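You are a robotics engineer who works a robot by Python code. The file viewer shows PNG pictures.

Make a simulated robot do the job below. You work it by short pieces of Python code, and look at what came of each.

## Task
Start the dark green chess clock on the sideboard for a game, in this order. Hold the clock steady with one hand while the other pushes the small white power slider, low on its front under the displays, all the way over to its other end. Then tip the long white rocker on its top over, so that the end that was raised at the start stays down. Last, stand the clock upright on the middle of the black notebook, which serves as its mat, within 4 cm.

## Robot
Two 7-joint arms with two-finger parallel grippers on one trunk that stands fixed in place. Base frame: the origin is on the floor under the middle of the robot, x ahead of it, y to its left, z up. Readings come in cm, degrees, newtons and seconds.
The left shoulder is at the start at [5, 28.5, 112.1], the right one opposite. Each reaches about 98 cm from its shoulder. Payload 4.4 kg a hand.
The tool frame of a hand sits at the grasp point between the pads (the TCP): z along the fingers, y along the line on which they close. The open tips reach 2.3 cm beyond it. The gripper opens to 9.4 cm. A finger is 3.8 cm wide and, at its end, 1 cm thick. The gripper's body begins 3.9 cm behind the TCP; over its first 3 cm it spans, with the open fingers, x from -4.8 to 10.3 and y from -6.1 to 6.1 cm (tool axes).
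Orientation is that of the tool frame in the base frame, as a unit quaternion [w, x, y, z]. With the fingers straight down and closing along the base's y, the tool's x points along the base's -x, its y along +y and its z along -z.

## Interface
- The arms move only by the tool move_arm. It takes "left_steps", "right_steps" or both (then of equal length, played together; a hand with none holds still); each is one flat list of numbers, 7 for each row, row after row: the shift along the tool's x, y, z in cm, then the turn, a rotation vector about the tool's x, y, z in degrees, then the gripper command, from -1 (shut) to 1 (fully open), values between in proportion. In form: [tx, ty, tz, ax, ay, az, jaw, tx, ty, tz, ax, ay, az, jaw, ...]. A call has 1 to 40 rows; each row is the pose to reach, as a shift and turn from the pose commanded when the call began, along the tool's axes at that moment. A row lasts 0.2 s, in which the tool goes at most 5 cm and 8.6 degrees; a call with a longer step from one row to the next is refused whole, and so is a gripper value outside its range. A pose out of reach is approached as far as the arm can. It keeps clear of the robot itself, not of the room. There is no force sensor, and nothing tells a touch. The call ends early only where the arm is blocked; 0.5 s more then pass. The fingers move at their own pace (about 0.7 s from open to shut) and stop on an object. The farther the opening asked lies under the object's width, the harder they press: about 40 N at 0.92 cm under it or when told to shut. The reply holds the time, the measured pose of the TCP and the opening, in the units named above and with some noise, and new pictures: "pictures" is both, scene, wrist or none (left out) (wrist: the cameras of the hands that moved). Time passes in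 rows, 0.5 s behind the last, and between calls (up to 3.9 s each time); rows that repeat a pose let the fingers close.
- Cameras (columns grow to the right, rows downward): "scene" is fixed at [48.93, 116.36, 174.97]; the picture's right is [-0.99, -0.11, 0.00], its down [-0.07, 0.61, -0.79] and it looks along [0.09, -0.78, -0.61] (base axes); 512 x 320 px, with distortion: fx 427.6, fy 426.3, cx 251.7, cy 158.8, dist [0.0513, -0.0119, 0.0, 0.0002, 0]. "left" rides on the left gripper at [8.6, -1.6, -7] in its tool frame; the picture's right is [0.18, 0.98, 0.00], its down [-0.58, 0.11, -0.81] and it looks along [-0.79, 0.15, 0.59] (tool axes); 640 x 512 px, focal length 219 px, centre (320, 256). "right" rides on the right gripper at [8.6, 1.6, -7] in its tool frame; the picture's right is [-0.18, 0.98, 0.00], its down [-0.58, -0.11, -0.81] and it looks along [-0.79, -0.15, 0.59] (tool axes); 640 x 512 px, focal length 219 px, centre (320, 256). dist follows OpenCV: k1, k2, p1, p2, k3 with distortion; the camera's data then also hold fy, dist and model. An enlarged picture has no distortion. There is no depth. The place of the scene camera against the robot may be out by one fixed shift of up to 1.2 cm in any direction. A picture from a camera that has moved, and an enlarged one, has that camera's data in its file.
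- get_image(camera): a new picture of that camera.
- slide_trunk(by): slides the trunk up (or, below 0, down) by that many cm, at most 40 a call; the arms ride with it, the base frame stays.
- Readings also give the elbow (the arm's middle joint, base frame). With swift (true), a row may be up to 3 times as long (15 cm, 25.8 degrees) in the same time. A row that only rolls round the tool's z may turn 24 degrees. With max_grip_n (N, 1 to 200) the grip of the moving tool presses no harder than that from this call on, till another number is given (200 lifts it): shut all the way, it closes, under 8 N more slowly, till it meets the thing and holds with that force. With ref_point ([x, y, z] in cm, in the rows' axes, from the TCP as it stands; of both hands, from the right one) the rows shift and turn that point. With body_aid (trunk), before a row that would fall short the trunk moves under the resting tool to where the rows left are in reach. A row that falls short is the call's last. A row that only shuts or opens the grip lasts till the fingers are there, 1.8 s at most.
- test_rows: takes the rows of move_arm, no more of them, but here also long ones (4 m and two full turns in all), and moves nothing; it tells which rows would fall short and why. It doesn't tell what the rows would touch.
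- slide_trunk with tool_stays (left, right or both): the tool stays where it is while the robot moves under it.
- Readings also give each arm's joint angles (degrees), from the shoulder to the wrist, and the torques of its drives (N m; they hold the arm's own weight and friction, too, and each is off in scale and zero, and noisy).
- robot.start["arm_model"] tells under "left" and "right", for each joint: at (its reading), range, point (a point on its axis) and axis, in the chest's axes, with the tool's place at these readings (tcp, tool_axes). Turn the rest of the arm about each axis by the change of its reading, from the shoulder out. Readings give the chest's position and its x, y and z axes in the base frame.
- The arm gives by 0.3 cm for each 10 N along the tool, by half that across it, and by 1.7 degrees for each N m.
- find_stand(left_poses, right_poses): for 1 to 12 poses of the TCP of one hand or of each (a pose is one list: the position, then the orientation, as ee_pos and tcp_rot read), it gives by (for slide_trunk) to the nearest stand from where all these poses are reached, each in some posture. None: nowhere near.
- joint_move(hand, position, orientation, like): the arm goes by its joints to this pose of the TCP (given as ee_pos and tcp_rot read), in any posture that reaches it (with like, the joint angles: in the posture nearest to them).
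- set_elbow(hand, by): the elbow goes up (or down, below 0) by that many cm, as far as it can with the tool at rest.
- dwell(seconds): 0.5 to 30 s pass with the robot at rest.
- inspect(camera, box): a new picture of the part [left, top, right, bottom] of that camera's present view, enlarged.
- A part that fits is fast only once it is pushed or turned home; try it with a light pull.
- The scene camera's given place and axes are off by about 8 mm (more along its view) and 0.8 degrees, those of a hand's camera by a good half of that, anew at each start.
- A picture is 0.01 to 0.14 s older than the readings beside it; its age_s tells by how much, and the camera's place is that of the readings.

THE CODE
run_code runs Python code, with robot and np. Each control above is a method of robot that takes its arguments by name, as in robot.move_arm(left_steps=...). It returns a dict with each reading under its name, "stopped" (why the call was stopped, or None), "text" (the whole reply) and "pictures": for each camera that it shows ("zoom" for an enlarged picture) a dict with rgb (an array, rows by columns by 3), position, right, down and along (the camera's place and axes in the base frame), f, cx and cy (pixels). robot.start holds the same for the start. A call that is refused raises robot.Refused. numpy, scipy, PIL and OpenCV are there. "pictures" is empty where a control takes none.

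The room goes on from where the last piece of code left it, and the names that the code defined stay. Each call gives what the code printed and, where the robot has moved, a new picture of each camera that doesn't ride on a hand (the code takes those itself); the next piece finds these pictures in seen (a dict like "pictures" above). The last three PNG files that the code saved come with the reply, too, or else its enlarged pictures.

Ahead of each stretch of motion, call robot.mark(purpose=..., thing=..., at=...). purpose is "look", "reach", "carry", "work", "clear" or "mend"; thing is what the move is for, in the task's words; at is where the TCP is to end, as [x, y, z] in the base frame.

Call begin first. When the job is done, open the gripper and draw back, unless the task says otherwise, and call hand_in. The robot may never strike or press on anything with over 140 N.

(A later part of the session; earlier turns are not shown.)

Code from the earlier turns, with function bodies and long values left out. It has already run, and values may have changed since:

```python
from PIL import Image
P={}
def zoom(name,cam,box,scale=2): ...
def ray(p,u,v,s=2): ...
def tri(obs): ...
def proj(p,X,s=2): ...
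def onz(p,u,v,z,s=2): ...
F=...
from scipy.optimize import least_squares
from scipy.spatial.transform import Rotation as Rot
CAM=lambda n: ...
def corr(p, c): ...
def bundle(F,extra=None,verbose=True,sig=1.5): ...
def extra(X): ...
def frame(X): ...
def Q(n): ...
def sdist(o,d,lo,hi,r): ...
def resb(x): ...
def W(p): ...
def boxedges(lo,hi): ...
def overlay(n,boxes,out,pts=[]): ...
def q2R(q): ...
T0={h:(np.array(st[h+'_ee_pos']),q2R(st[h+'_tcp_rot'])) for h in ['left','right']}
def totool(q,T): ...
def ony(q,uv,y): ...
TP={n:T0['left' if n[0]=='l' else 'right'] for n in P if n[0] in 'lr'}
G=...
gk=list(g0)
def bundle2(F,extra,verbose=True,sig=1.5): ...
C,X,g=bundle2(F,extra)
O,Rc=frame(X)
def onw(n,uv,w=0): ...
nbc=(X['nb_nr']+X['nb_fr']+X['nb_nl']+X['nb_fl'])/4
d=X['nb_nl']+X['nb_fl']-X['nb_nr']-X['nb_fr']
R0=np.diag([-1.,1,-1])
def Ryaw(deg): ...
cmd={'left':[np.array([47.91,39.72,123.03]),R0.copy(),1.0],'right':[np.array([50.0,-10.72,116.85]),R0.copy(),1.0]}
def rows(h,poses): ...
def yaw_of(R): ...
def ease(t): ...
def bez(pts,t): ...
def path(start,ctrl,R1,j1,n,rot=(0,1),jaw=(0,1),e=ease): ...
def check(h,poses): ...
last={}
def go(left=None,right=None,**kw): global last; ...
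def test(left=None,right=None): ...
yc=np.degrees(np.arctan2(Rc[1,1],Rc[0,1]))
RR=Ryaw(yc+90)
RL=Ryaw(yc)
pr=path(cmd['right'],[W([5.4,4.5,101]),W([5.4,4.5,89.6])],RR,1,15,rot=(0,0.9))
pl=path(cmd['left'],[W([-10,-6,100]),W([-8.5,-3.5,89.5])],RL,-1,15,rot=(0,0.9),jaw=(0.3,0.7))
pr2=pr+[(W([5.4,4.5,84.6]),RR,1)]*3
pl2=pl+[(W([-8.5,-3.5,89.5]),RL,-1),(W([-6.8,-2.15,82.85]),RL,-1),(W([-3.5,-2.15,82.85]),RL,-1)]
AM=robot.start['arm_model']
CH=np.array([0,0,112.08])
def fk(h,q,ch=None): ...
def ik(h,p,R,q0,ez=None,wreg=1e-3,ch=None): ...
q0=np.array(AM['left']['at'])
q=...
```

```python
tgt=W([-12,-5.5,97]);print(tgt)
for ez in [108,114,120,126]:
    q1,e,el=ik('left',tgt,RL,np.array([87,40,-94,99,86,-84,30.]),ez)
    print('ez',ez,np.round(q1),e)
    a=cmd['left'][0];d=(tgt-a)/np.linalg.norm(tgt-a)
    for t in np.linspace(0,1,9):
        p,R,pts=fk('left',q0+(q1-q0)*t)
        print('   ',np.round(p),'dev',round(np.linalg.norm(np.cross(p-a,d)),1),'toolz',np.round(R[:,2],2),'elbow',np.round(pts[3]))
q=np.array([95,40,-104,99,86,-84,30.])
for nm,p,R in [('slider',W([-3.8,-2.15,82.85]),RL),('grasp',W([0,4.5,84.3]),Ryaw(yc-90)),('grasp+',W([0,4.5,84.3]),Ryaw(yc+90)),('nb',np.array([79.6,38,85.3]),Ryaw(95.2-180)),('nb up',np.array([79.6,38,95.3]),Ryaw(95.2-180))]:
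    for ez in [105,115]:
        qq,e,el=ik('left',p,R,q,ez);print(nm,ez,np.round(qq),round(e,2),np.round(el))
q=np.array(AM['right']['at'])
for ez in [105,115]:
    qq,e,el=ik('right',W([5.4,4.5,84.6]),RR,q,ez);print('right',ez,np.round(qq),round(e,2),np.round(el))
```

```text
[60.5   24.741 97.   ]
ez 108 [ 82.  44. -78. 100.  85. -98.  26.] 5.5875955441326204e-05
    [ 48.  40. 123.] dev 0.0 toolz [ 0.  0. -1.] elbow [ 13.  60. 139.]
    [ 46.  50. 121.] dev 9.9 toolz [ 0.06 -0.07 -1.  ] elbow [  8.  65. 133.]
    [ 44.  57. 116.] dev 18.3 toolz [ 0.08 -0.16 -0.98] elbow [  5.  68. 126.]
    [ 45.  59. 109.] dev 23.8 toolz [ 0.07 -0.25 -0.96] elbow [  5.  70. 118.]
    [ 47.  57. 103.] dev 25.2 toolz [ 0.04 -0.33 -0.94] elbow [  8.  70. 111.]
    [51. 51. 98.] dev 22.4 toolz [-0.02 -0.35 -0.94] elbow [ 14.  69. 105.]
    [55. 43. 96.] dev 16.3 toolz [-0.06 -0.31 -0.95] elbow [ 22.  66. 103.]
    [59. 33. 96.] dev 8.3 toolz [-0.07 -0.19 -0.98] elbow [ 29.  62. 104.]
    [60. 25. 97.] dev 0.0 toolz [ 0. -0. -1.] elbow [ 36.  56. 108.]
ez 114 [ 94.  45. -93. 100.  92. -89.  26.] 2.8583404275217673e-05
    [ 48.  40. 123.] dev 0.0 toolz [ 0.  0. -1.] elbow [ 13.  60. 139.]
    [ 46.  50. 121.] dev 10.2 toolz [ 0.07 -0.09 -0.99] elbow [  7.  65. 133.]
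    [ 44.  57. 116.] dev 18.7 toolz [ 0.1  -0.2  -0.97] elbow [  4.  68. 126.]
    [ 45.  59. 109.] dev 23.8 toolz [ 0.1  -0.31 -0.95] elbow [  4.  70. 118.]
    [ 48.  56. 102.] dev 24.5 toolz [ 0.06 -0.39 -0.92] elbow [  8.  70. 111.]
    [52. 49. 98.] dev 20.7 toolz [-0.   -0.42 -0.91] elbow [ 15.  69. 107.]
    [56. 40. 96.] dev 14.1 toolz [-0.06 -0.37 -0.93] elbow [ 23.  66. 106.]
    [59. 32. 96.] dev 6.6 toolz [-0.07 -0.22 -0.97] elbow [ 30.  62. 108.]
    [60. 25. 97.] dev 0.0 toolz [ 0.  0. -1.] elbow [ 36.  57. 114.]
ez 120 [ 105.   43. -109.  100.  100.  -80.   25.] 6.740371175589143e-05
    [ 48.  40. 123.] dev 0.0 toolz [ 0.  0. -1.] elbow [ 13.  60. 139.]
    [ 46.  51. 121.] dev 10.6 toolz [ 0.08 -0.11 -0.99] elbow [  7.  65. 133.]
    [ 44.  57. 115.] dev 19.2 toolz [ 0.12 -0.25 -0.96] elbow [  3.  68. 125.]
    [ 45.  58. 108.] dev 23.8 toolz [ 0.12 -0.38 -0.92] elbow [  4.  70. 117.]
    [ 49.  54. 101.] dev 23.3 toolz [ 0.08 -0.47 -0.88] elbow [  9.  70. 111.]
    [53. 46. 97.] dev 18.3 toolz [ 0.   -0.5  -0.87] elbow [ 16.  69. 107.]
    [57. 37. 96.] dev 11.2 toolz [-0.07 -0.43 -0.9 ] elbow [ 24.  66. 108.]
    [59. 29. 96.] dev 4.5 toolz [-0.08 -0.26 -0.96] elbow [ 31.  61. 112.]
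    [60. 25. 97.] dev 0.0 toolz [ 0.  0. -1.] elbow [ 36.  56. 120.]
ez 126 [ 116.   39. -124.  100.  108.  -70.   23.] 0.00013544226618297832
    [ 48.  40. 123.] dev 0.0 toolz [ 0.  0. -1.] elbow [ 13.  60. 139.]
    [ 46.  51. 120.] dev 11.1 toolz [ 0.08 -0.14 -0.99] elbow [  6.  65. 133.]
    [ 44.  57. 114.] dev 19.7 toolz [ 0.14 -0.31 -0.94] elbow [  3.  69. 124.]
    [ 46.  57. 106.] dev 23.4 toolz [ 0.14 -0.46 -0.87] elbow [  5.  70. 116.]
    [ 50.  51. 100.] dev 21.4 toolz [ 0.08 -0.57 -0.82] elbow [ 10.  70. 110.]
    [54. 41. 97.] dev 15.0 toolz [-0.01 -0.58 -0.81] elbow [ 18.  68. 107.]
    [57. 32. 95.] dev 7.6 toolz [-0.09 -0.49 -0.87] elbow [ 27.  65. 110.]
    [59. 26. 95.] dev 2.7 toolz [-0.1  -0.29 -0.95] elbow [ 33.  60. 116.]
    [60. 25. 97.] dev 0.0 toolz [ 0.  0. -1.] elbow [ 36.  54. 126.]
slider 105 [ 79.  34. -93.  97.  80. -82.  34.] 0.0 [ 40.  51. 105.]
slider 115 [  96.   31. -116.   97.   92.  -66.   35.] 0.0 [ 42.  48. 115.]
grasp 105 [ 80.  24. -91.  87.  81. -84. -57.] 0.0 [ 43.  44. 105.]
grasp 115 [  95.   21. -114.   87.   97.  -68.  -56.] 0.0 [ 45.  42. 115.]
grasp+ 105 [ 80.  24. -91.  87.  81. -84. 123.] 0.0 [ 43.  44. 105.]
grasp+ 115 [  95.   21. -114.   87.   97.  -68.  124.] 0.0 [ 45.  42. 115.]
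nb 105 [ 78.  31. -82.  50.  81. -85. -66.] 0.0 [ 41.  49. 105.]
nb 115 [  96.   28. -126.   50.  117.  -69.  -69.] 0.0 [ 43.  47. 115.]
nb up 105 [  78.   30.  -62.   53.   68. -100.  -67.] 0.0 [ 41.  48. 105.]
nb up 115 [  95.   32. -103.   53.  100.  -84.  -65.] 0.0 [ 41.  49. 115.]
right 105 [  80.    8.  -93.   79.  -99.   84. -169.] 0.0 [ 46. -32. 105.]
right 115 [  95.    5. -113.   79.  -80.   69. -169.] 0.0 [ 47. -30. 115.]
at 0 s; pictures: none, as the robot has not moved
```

```python
test(None,pr2)
tgt=W([-12,-5.5,96])
q1,e,el=ik('left',tgt,RL,np.array([87,40,-94,99,86,-84,30.]),112)
def R2q(R):
    x,y,z,w=Rot.from_matrix(R).as_quat();return [float(w),float(x),float(y),float(z)]
robot.mark(purpose='reach',thing='small white power slider',at=[float(v) for v in tgt])
try:
    r=robot.joint_move(hand='left',position=[float(v) for v in tgt],orientation=R2q(RL),like=[float(v) for v in q1])
    print(r['text']);cmd['left']=[tgt.copy(),RL.copy(),1.0];last=r
except robot.Refused as ex:
    print('refused',ex)
```

```text
every row is in reach
clock: 5.8
left_ee_pos: [60.48, 24.78, 96.06]
left_tcp_rot: [-0.002, 0.255, 0.967, -0.001]
left_grip_width: 9.41
left_joint angles: [90.1, 44.7, -90.5, 100.2, 90.2, -89.6, 26.0]
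left_joint torques: [26.5, 0.53, 9.07, -0.96, -0.14, -0.1, -0.33]
left_elbow: [36.13, 56.43, 112.52]
right_ee_pos: [50.01, -10.76, 116.84]
right_tcp_rot: [0.0, 0.0, 1.0, 0.001]
right_grip_width: 9.4
right_joint angles: [93.8, 27.3, -64.6, 106.0, -78.4, 114.9, -98.0]
right_joint torques: [26.72, -0.92, 13.02, -1.33, 0.35, -0.18, -0.07]
right_elbow: [43.33, -46.41, 115.91]
trunk travel left (down, up): [-20.0, 36.3]
chest position: [-0.07, -0.09, 112.48]
chest axes: [[1.0, -0.0001, 0.0004], [0.0001, 1.0, -0.0001], [-0.0004, 0.0001, 1.0]]
at 6 s; pictures: scene
```

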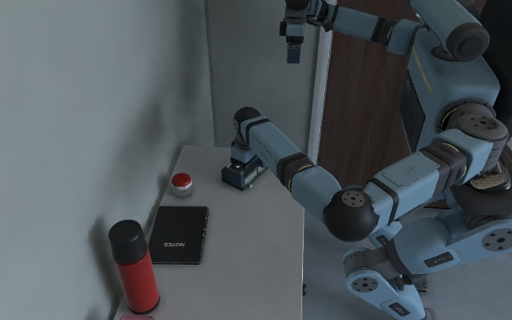

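```python
def pose(h,r=None):
    r=r or last;return np.array(r[h+'_ee_pos']),q2R(r[h+'_tcp_rot'])
r=robot.get_image(camera='left');p=r['pictures']['left'];Image.fromarray(p['rgb']).save('left.png')
print(totool(p,pose('left'))['position'],totool(p,cmd['left'][:2])['position'])
def autobox(cam,pts,m=8):
    p=robot.get_image(camera=cam)['pictures'][cam];q=corr(p,C[CAM(cam)])
    uv=np.array([proj(q,x,1) for x in pts]);lo=uv.min(0)-m;hi=uv.max(0)+m
    Wd,H=(512,320) if cam=='scene' else (640,512)
    return [int(max(lo[0],0)),int(max(lo[1],0)),int(min(hi[0],Wd)),int(min(hi[1],H))]
clockpts=lambda:[W([a,b,c]) for a in(-8,8) for b in(-1,9) for c in(80.2,87.5)]
b=autobox('left',clockpts(),0);print(b)
zoom('l6','left',b);TP['l6']=pose('left')
```

```text
[ 8.713 -1.624 -6.936] [ 8.722 -1.596 -7.03 ]
[51, 127, 272, 263]
l6 (512, 640, 3) {'position': array([ 52.13,  27.67, 103.03]), 'right': array([ 0.324,  0.946, -0.003]), 'down': array([ 0.563, -0.191,  0.804]), 'along': array([ 0.76 , -0.262, -0.595]), 'f': 633.8, 'cx': 779.0, 'cy': 432.7, 'age_s': 0.05}
at 6 s; pictures: left.png, l6.png
```

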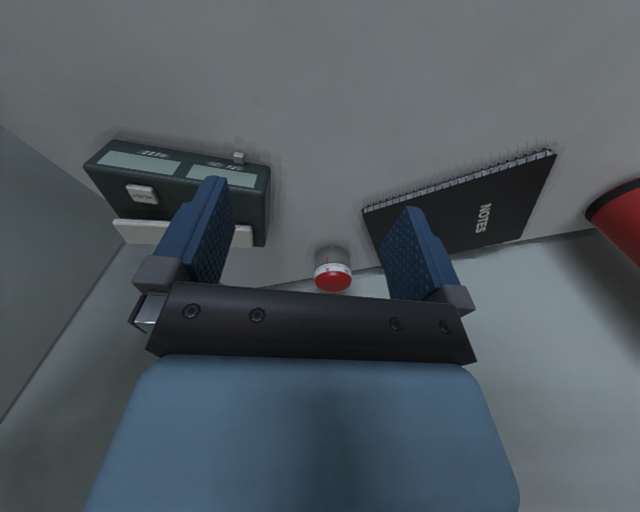

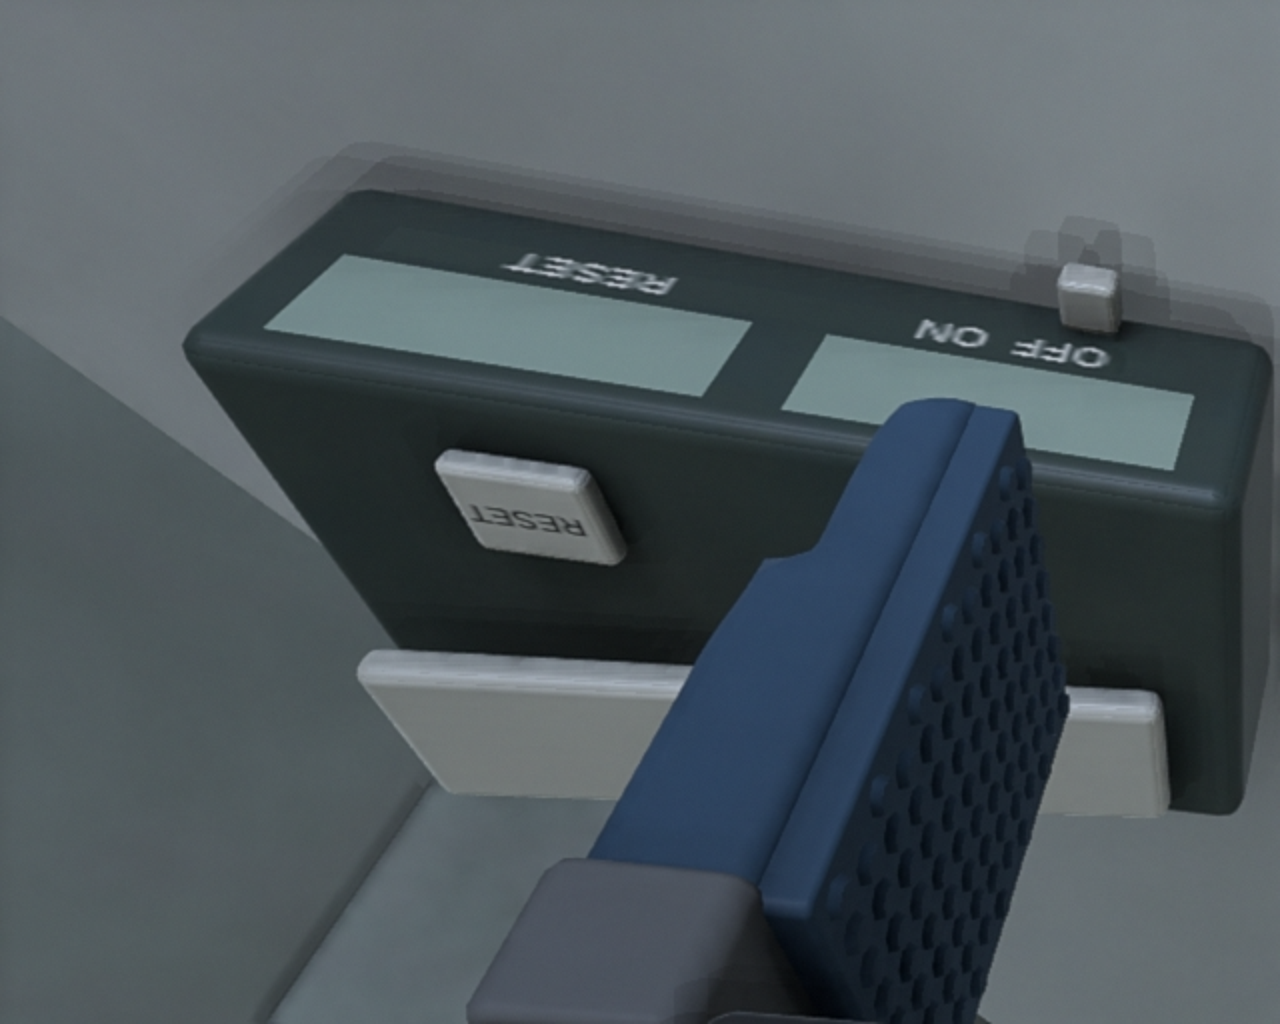

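```python
zoom('l7','left',[350,125,570,270]);TP['l7']=pose('left')
zoom('l8','left',[185,125,285,205]);TP['l8']=pose('left')
```

```text
l7 (512, 640, 3) {'position': array([ 52.13,  27.67, 103.03]), 'right': array([ 0.324,  0.946, -0.003]), 'down': array([ 0.563, -0.191,  0.804]), 'along': array([ 0.76 , -0.262, -0.595]), 'f': 636.7, 'cx': -87.3, 'cy': 426.2, 'age_s': 0.05}
l8 (512, 640, 3) {'position': array([ 52.13,  27.67, 103.03]), 'right': array([ 0.324,  0.946, -0.003]), 'down': array([ 0.563, -0.191,  0.804]), 'along': array([ 0.76 , -0.262, -0.595]), 'f': 1400.8, 'cx': 864.0, 'cy': 838.4, 'age_s': 0.05}
at 6 s; pictures: l7.png, l8.png
```

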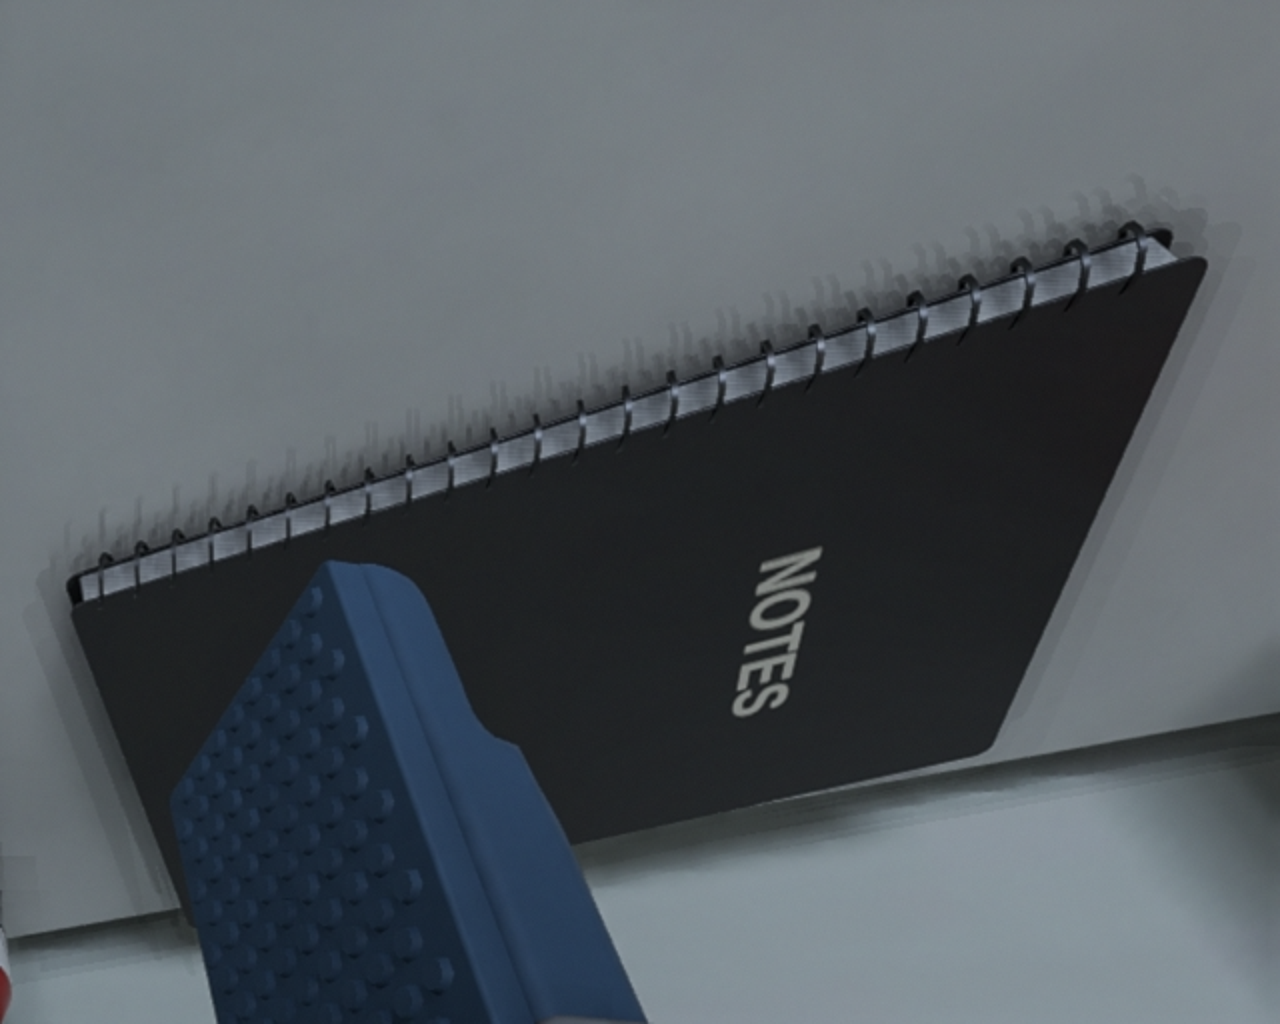

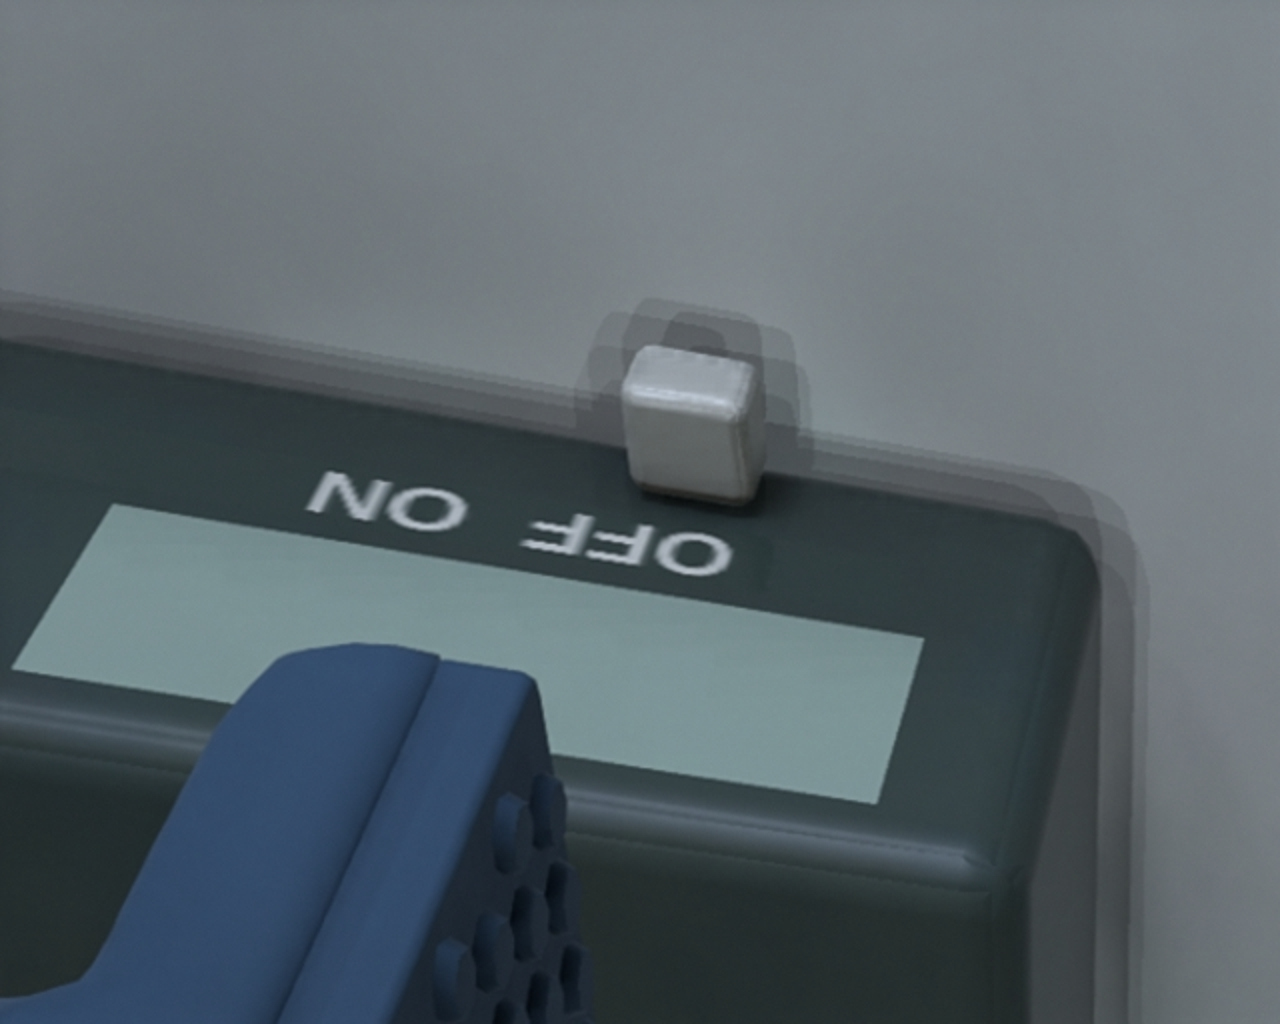

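```python
def camM(p):
    M=np.c_[p['right'],p['down'],p['along']];U,_,Vt=np.linalg.svd(M);return U@Vt
def orth(M):U,_,Vt=np.linalg.svd(M);return U@Vt
Ml=orth(R0.T@camM(P['l1'])+RL.T@camM(P['l6'])+np.diag([1,-1,1])@R0.T@camM(P['r1'])@np.diag([-1,1,1]))
Mr=np.diag([1,-1,1])@Ml@np.diag([-1,1,1]);print(Ml,Mr)
MOUNT={'l':(np.array([8.6,-1.6,-7.]),Ml),'r':(np.array([8.6,1.6,-7.]),Mr)}
ST={};SN={}
def addstand(name,pics,read,cm=None):
    t,M=MOUNT[pics[0][0]];p=P[pics[0]]
    Rp=camM(p)@M.T;R=orth(read[1]+Rp)
    pp=p['position']-Rp@t
    pos=(read[0]+pp)/2 if cm is None else (read[0]+pp+cm[0])/3
    print(name,'read',read[0],'pic',pp,'cmd',None if cm is None else cm[0],'rotdiff',np.degrees(Rot.from_matrix(Rp@read[1].T).as_rotvec()))
    ST[name]=(pos,R)
    for n in pics:SN[n]=name
addstand('L0',['l1','l2','l3','l4','l5'],T0['left'],[np.array([47.9,39.71,123.04])])
addstand('R0',['r1','r2','r3','r4','r5'],T0['right'],[np.array([49.98,-10.7,116.88])])
addstand('L1',['l6','l7','l8'],pose('left'),cmd['left'])
def camat(n,C,T):
    if n[0]=='s':return corr(P[n],C[0])
    t,M=MOUNT[n[0]];q=dict(P[n]);q['position']=T[0]+T[1]@t;q['right'],q['down'],q['along']=(T[1]@M).T
    return corr(q,C[CAM(n)])
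def bundle3(F,extra,verbose=True,sig=1.5,showg=False):
    keys=list(F);ng=3*len(gk);sk=list(ST);ns=6*len(sk)
    x0=np.r_[C.ravel(),np.concatenate([g[k] for k in gk]),np.zeros(ns),np.concatenate([X[k] if k in X else tri(F[k])[0] for k in keys])]
    names=sorted({n for k in keys for n in F[k]}|{a[0] for a in G})
    pri=np.r_[[.7,.7,.9,.5,.5,.5],[.3,.3,.3,.35,.35,.35]*2]
    def unpack(x):
        Cc=x[:18].reshape(3,6);gg=dict(zip(gk,x[18:18+ng].reshape(-1,3)));D=x[18+ng:18+ng+ns].reshape(-1,6)
        T={k:(ST[k][0]+d[:3],Rot.from_rotvec(np.radians(d[3:])).as_matrix()@ST[k][1]) for k,d in zip(sk,D)}
        return Cc,gg,D,T,dict(zip(keys,x[18+ng+ns:].reshape(-1,3)))
    def res(x,show=False):
        Cc,gg,D,T,XX=unpack(x)
        Qs={n:camat(n,Cc,T.get(SN.get(n))) for n in names}
        r=[x[:18]/pri,(D/[.04,.04,.04,.1,.1,.1]).ravel()]
        for k in keys:
            for n,uv in F[k].items():
                s=sig*(3 if k.startswith(('rock','slider','reset')) else 1)*P[n].get('w',1)
                r.append((proj(Qs[n],XX[k])-uv)/s)
        for n,uv,k,sg in G:
            p,R=T[SN[n]];e=proj(Qs[n],p+R@(gg[k]*[1,sg,1]))-uv
            r.append(e/(1.5 if k in('s1','s2','rc') else 4))
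            if show:print(n,k,sg,np.round(e,1))
        r.append([(gg['tn'][0]+gg['tf'][0])/0.05,(gg['tn'][1]-4.75)/0.05,(gg['tf'][1]-4.75)/0.05,(gg['bn'][1]-4.75)/0.05,(gg['tn'][2]-gg['tf'][2])/0.03,(gg['tn'][2]-2.2)/0.15,(gg['s1'][0]-gg['s2'][0])/0.01,(gg['s1'][2]-gg['s2'][2])/0.01,(gg['tn'][0]-gg['bn'][0])/0.05])
        r.append(extra(XX))
        return np.concatenate(r)
    s=least_squares(res,x0,loss='soft_l1',f_scale=2)
    Cc,gg,D,T,XX=unpack(s.x)
    sd=np.sqrt(np.diag(np.linalg.inv(s.jac.T@s.jac)))
    if verbose:
        res(s.x,showg);print(np.round(Cc,2),s.cost);print(gg);print(dict(zip(sk,np.round(D,2).tolist())))
        for i,k in enumerate(keys):
            print(f'{k:10s}',np.round(XX[k],2),np.round(sd[18+ng+ns+3*i:21+ng+ns+3*i],2),{n:np.round(proj(camat(n,Cc,T.get(SN.get(n))),XX[k])-uv).astype(int).tolist() for n,uv in F[k].items()})
    return Cc,XX,gg,T
def Q(n): return camat(n,C,TT.get(SN.get(n)))
for k,uv in dict(B_ob=(343,254),B_ot=(264,329),B_ib=(753,322),B_it=(703,396),A_ib=(827,335),A_it=(781,409),A_ob=(1194,395),A_ot=(1174,469)).items():F[k]['l6']=uv
for k,uv in dict(N_top=(823,546),N_bot=(762,561),nb_fl=(990,751),nb_nl=(1212,254),nb_nr=(70,606)).items():F[k]['l7']=uv
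P['l7']['w']=1.5
C,X,g,TT=bundle3(F,extra)
O,Rc=frame(X);yc=np.degrees(np.arctan2(Rc[1,1],Rc[0,1]));print(O,yc)
```

```text
[[ 0.185 -0.582 -0.792]
 [ 0.983  0.11   0.149]
 [-0.    -0.806  0.592]] [[-0.185 -0.582 -0.792]
 [ 0.983 -0.11  -0.149]
 [ 0.    -0.806  0.592]]
L0 read [ 47.92  39.74 123.03] pic [ 47.866  39.638 123.242] cmd [ 47.9   39.71 123.04] rotdiff [-0.039 -0.064  0.059]
R0 read [ 50.04 -10.76 116.81] pic [ 50.07  -10.546 116.941] cmd [ 49.98 -10.7  116.88] rotdiff [-0.221 -0.056  0.115]
L1 read [60.48 24.78 96.06] pic [60.374 24.801 96.007] cmd [60.5   24.741 96.   ] rotdiff [-0.047 -0.057 -0.053]
[[-0.33  1.18 -0.66 -0.81  0.03  0.04]
 [ 0.1   0.   -0.39  0.08  0.49  0.07]
 [-0.07  0.18  0.24  0.1  -0.09  0.41]] 31.12896469756897
{'s1': array([ 2.63 ,  3.92 , -4.845]), 's2': array([ 2.63 ,  2.149, -4.843]), 'rc': array([ 2.582,  4.676, -5.858]), 'tn': array([1.855, 4.762, 2.228]), 'tf': array([-1.844,  4.754,  2.231]), 'bn': array([ 1.867,  4.757, -2.912])}
{'L0': [0.0, -0.02, -0.02, -0.04, 0.05, -0.01], 'R0': [-0.01, -0.01, 0.01, 0.05, 0.01, -0.02], 'L1': [0.01, 0.03, 0.01, 0.02, -0.06, 0.06]}
A_ot       [62.54 17.47 84.94] [0.08 0.05 0.15] {'s1': [0, 0], 'l1': [0, 0], 'r1': [0, 0], 'l6': [0, 0]}
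A_ob       [62.52 17.48 82.83] [0.09 0.06 0.15] {'s1': [1, 0], 'l1': [0, -1], 'l6': [1, 1]}
A_it       [59.47 12.06 84.94] [0.08 0.05 0.15] {'s1': [0, 0], 'l1': [0, -1], 'r1': [1, 3], 'l6': [0, -1]}
A_ib       [59.47 12.11 82.86] [0.08 0.05 0.15] {'s1': [0, 1], 'l1': [0, 1], 'r1': [-1, -3], 'l6': [0, 1]}
B_it       [58.89 11.02 84.93] [0.08 0.05 0.15] {'s1': [0, 0], 'l1': [0, -1], 'r1': [1, 2], 'l6': [0, -1]}
B_ib       [58.88 11.07 82.84] [0.08 0.05 0.15] {'s1': [-1, 0], 'l1': [1, 1], 'r1': [0, -3], 'l6': [0, 1]}
B_ot       [55.83  5.65 84.96] [0.08 0.05 0.15] {'s1': [0, -1], 'l1': [1, 0], 'r1': [0, 0], 'l6': [0, -1]}
B_ob       [55.82  5.68 82.82] [0.08 0.05 0.15] {'s1': [0, -1], 'l1': [0, 1], 'r1': [0, -1], 'l6': [0, 0]}
rock_hi_f  [60.05  3.65 87.57] [0.09 0.07 0.17] {'s1': [-1, 1], 'l1': [0, -2], 'r1': [1, 2]}
rock_hi_b  [62.78  2.08 87.65] [0.1  0.08 0.18] {'s1': [-1, 0], 'l1': [0, -2], 'r1': [0, 1]}
rock_lo_f  [66.41 14.88 86.37] [0.11 0.08 0.18] {'s1': [-1, 3], 'l1': [-3, 2], 'r1': [1, -1]}
rock_lo_b  [69.15 13.37 86.38] [0.11 0.08 0.18] {'s1': [0, 2], 'l1': [-2, 2], 'r1': [0, -1]}
slider     [61.01 15.91 81.17] [0.1  0.08 0.18] {'s1': [1, 1], 'l1': [0, 1], 'r1': [0, 0]}
reset      [59.28  7.5  86.09] [0.09 0.07 0.17] {'s1': [1, 1], 'l1': [0, -1], 'r1': [0, 2]}
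nb_nr      [72.95 26.9  81.27] [0.1  0.06 0.16] {'s2': [0, 0], 'l2': [0, -1], 'r2': [0, 1], 'l7': [1, 1]}
nb_fr      [87.68 28.19 81.27] [0.13 0.08 0.16] {'s2': [0, -1], 'l2': [1, -1], 'r2': [0, 1]}
nb_nl      [71.05 47.62 81.27] [0.11 0.08 0.16] {'s2': [-1, -1], 'l2': [-1, 0], 'l7': [0, -2]}
nb_fl      [85.82 49.01 81.25] [0.14 0.09 0.17] {'l2': [0, 0], 'r2': [1, 0], 'l7': [-1, 1]}
N_top      [76.43 42.87 81.27] [0.11 0.07 0.16] {'s2': [-1, 1], 'l2': [-1, 0], 'r2': [1, 0], 'l7': [-1, -1]}
N_bot      [76.49 41.73 81.3 ] [0.11 0.07 0.16] {'s2': [1, 1], 'l2': [1, -1], 'r2': [-2, 0], 'l7': [1, 0]}
[59.177 11.573  0.   ] -29.595428377896628
at 6 s; pictures: none, as the robot has not moved
```

```python
RR=Ryaw(yc+90);RL=Ryaw(yc)
pr=path(cmd['right'],[W([5.4,4.5,102]),W([5.4,4.5,97]),W([5.4,4.5,89.0])],RR,1,15,rot=(0,0.85))
pl=path(cmd['left'],[W([-8.5,-3.5,91]),W([-8,-3.0,86.5])],RL,-1,15,jaw=(0.1,0.6))
for p,R,j in pr[-7:]:
    print(np.round(Rc.T@(p-O),2),round(yaw_of(R),1))
print(check('right',pr),check('left',pl))
t=robot.test_rows(left_steps=rows('left',pl),right_steps=rows('right',pr))['text'];print(t)
if 'every row' in t:
    robot.mark(purpose='reach',thing='dark green chess clock',at=[float(v) for v in pr[-1][0]])
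    r=go(pl,pr)
    for c in ['left','right']:
        p=robot.get_image(camera=c)['pictures'][c];Image.fromarray(p['rgb']).save(c+'.png')
```

```text
[  8.     4.29 100.85] 47.8
[ 6.57  4.41 97.95] 53.2
[ 5.77  4.47 95.12] 57.3
[ 5.47  4.49 92.64] 59.8
[ 5.41  4.5  90.7 ] 60.4
[ 5.4   4.5  89.45] 60.4
[ 5.4  4.5 89. ] 60.4
(np.float64(3.5), np.float64(7.09)) (np.float64(1.07), np.float64(0.01))
every row is in reach
stopped: None t 9.2
left [60.55 20.12 86.44] err [ 0.03  0.11 -0.06] roterr [0.   0.   0.05] clk [-8.11 -3.03 86.44] w 0.0 
   q [83.8, 38.7, -94.8, 97.8, 84.0, -82.2, 30.2] tau [26.87, 1.25, 8.91, 0.39, -0.17, -0.04, -0.24] elbow [38.71, 53.27, 108.57]
right [60.28  4.8  89.02] err [-0.14  0.15  0.02] roterr [-0.06  0.1   0.11] clk [ 5.34  4.3  89.02] w 9.4 
   q [84.4, 8.5, -92.1, 81.0, -94.9, 86.4, -167.5] tau [31.01, -1.15, 14.45, 1.66, 0.38, -0.12, -0.06] elbow [46.59, -32.57, 107.79]
chest [0.01, -0.04, 112.12]
at 9 s; pictures: scene, left.png, right.png
```

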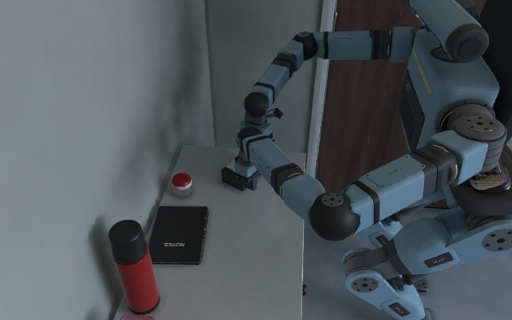

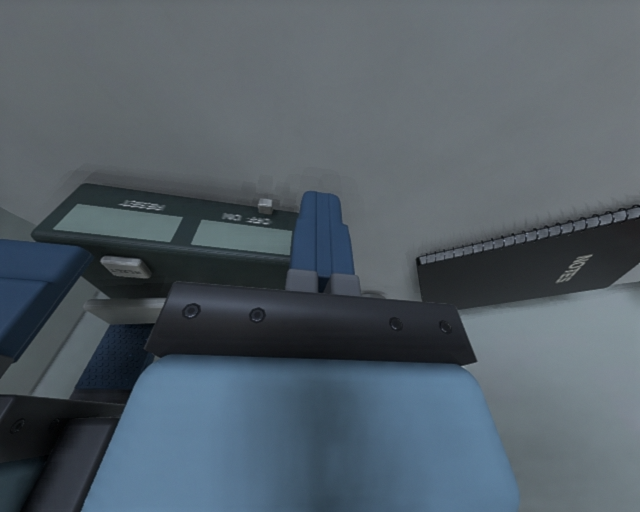

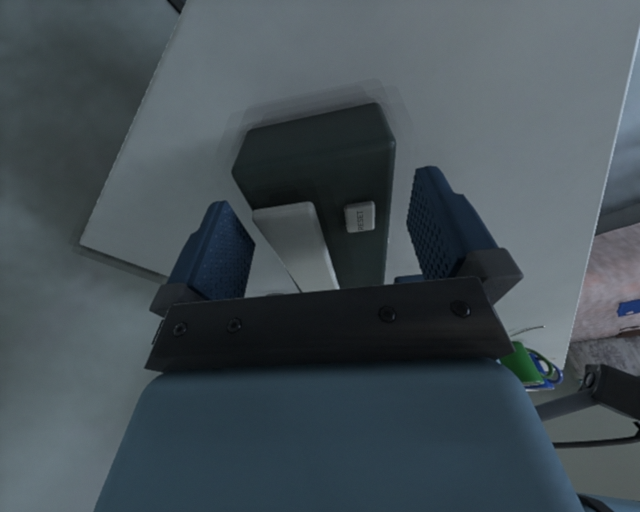

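```python
zoom('r6','right',[215,90,415,250])
zoom('l9','left',[20,150,220,310])
zoom('l10','left',[180,165,360,300])
addstand('R1',['r6'],pose('right'),cmd['right'])
addstand('L2',['l9','l10'],pose('left'),cmd['left'])
for h in ['left','right']:
    print(h,fk(h,last[h+'_joint angles'],np.array([0,0,112.1]))[0])
```

```text
r6 (512, 640, 3) {'position': array([54.64, -1.87, 96.11]), 'right': array([-0.763,  0.646,  0.   ]), 'down': array([0.384, 0.453, 0.804]), 'along': array([ 0.52 ,  0.614, -0.594]), 'f': 700.4, 'cx': 336.0, 'cy': 531.2, 'age_s': 0.02}
l9 (512, 640, 3) {'position': array([52.09, 22.92, 93.66]), 'right': array([ 0.323,  0.946, -0.001]), 'down': array([ 0.561, -0.191,  0.805]), 'along': array([ 0.762, -0.261, -0.593]), 'f': 700.4, 'cx': 960.0, 'cy': 339.2, 'age_s': 0.037}
l10 (512, 640, 3) {'position': array([52.09, 22.92, 93.66]), 'right': array([ 0.323,  0.946, -0.001]), 'down': array([ 0.561, -0.191,  0.805]), 'along': array([ 0.762, -0.261, -0.593]), 'f': 778.2, 'cx': 497.8, 'cy': 339.6, 'age_s': 0.037}
R1 read [60.28  4.8  89.02] pic [60.269  4.807 89.092] cmd [60.423  4.655 89.   ] rotdiff [-0.032 -0.021 -0.104]
L2 read [60.55 20.12 86.44] pic [60.356 20.069 86.655] cmd [60.519 20.01  86.5  ] rotdiff [-0.041  0.047  0.02 ]
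left [60.467 20.033 86.347]
right [60.306  4.767 88.961]
at 9 s; pictures: r6.png, l9.png, l10.png
```

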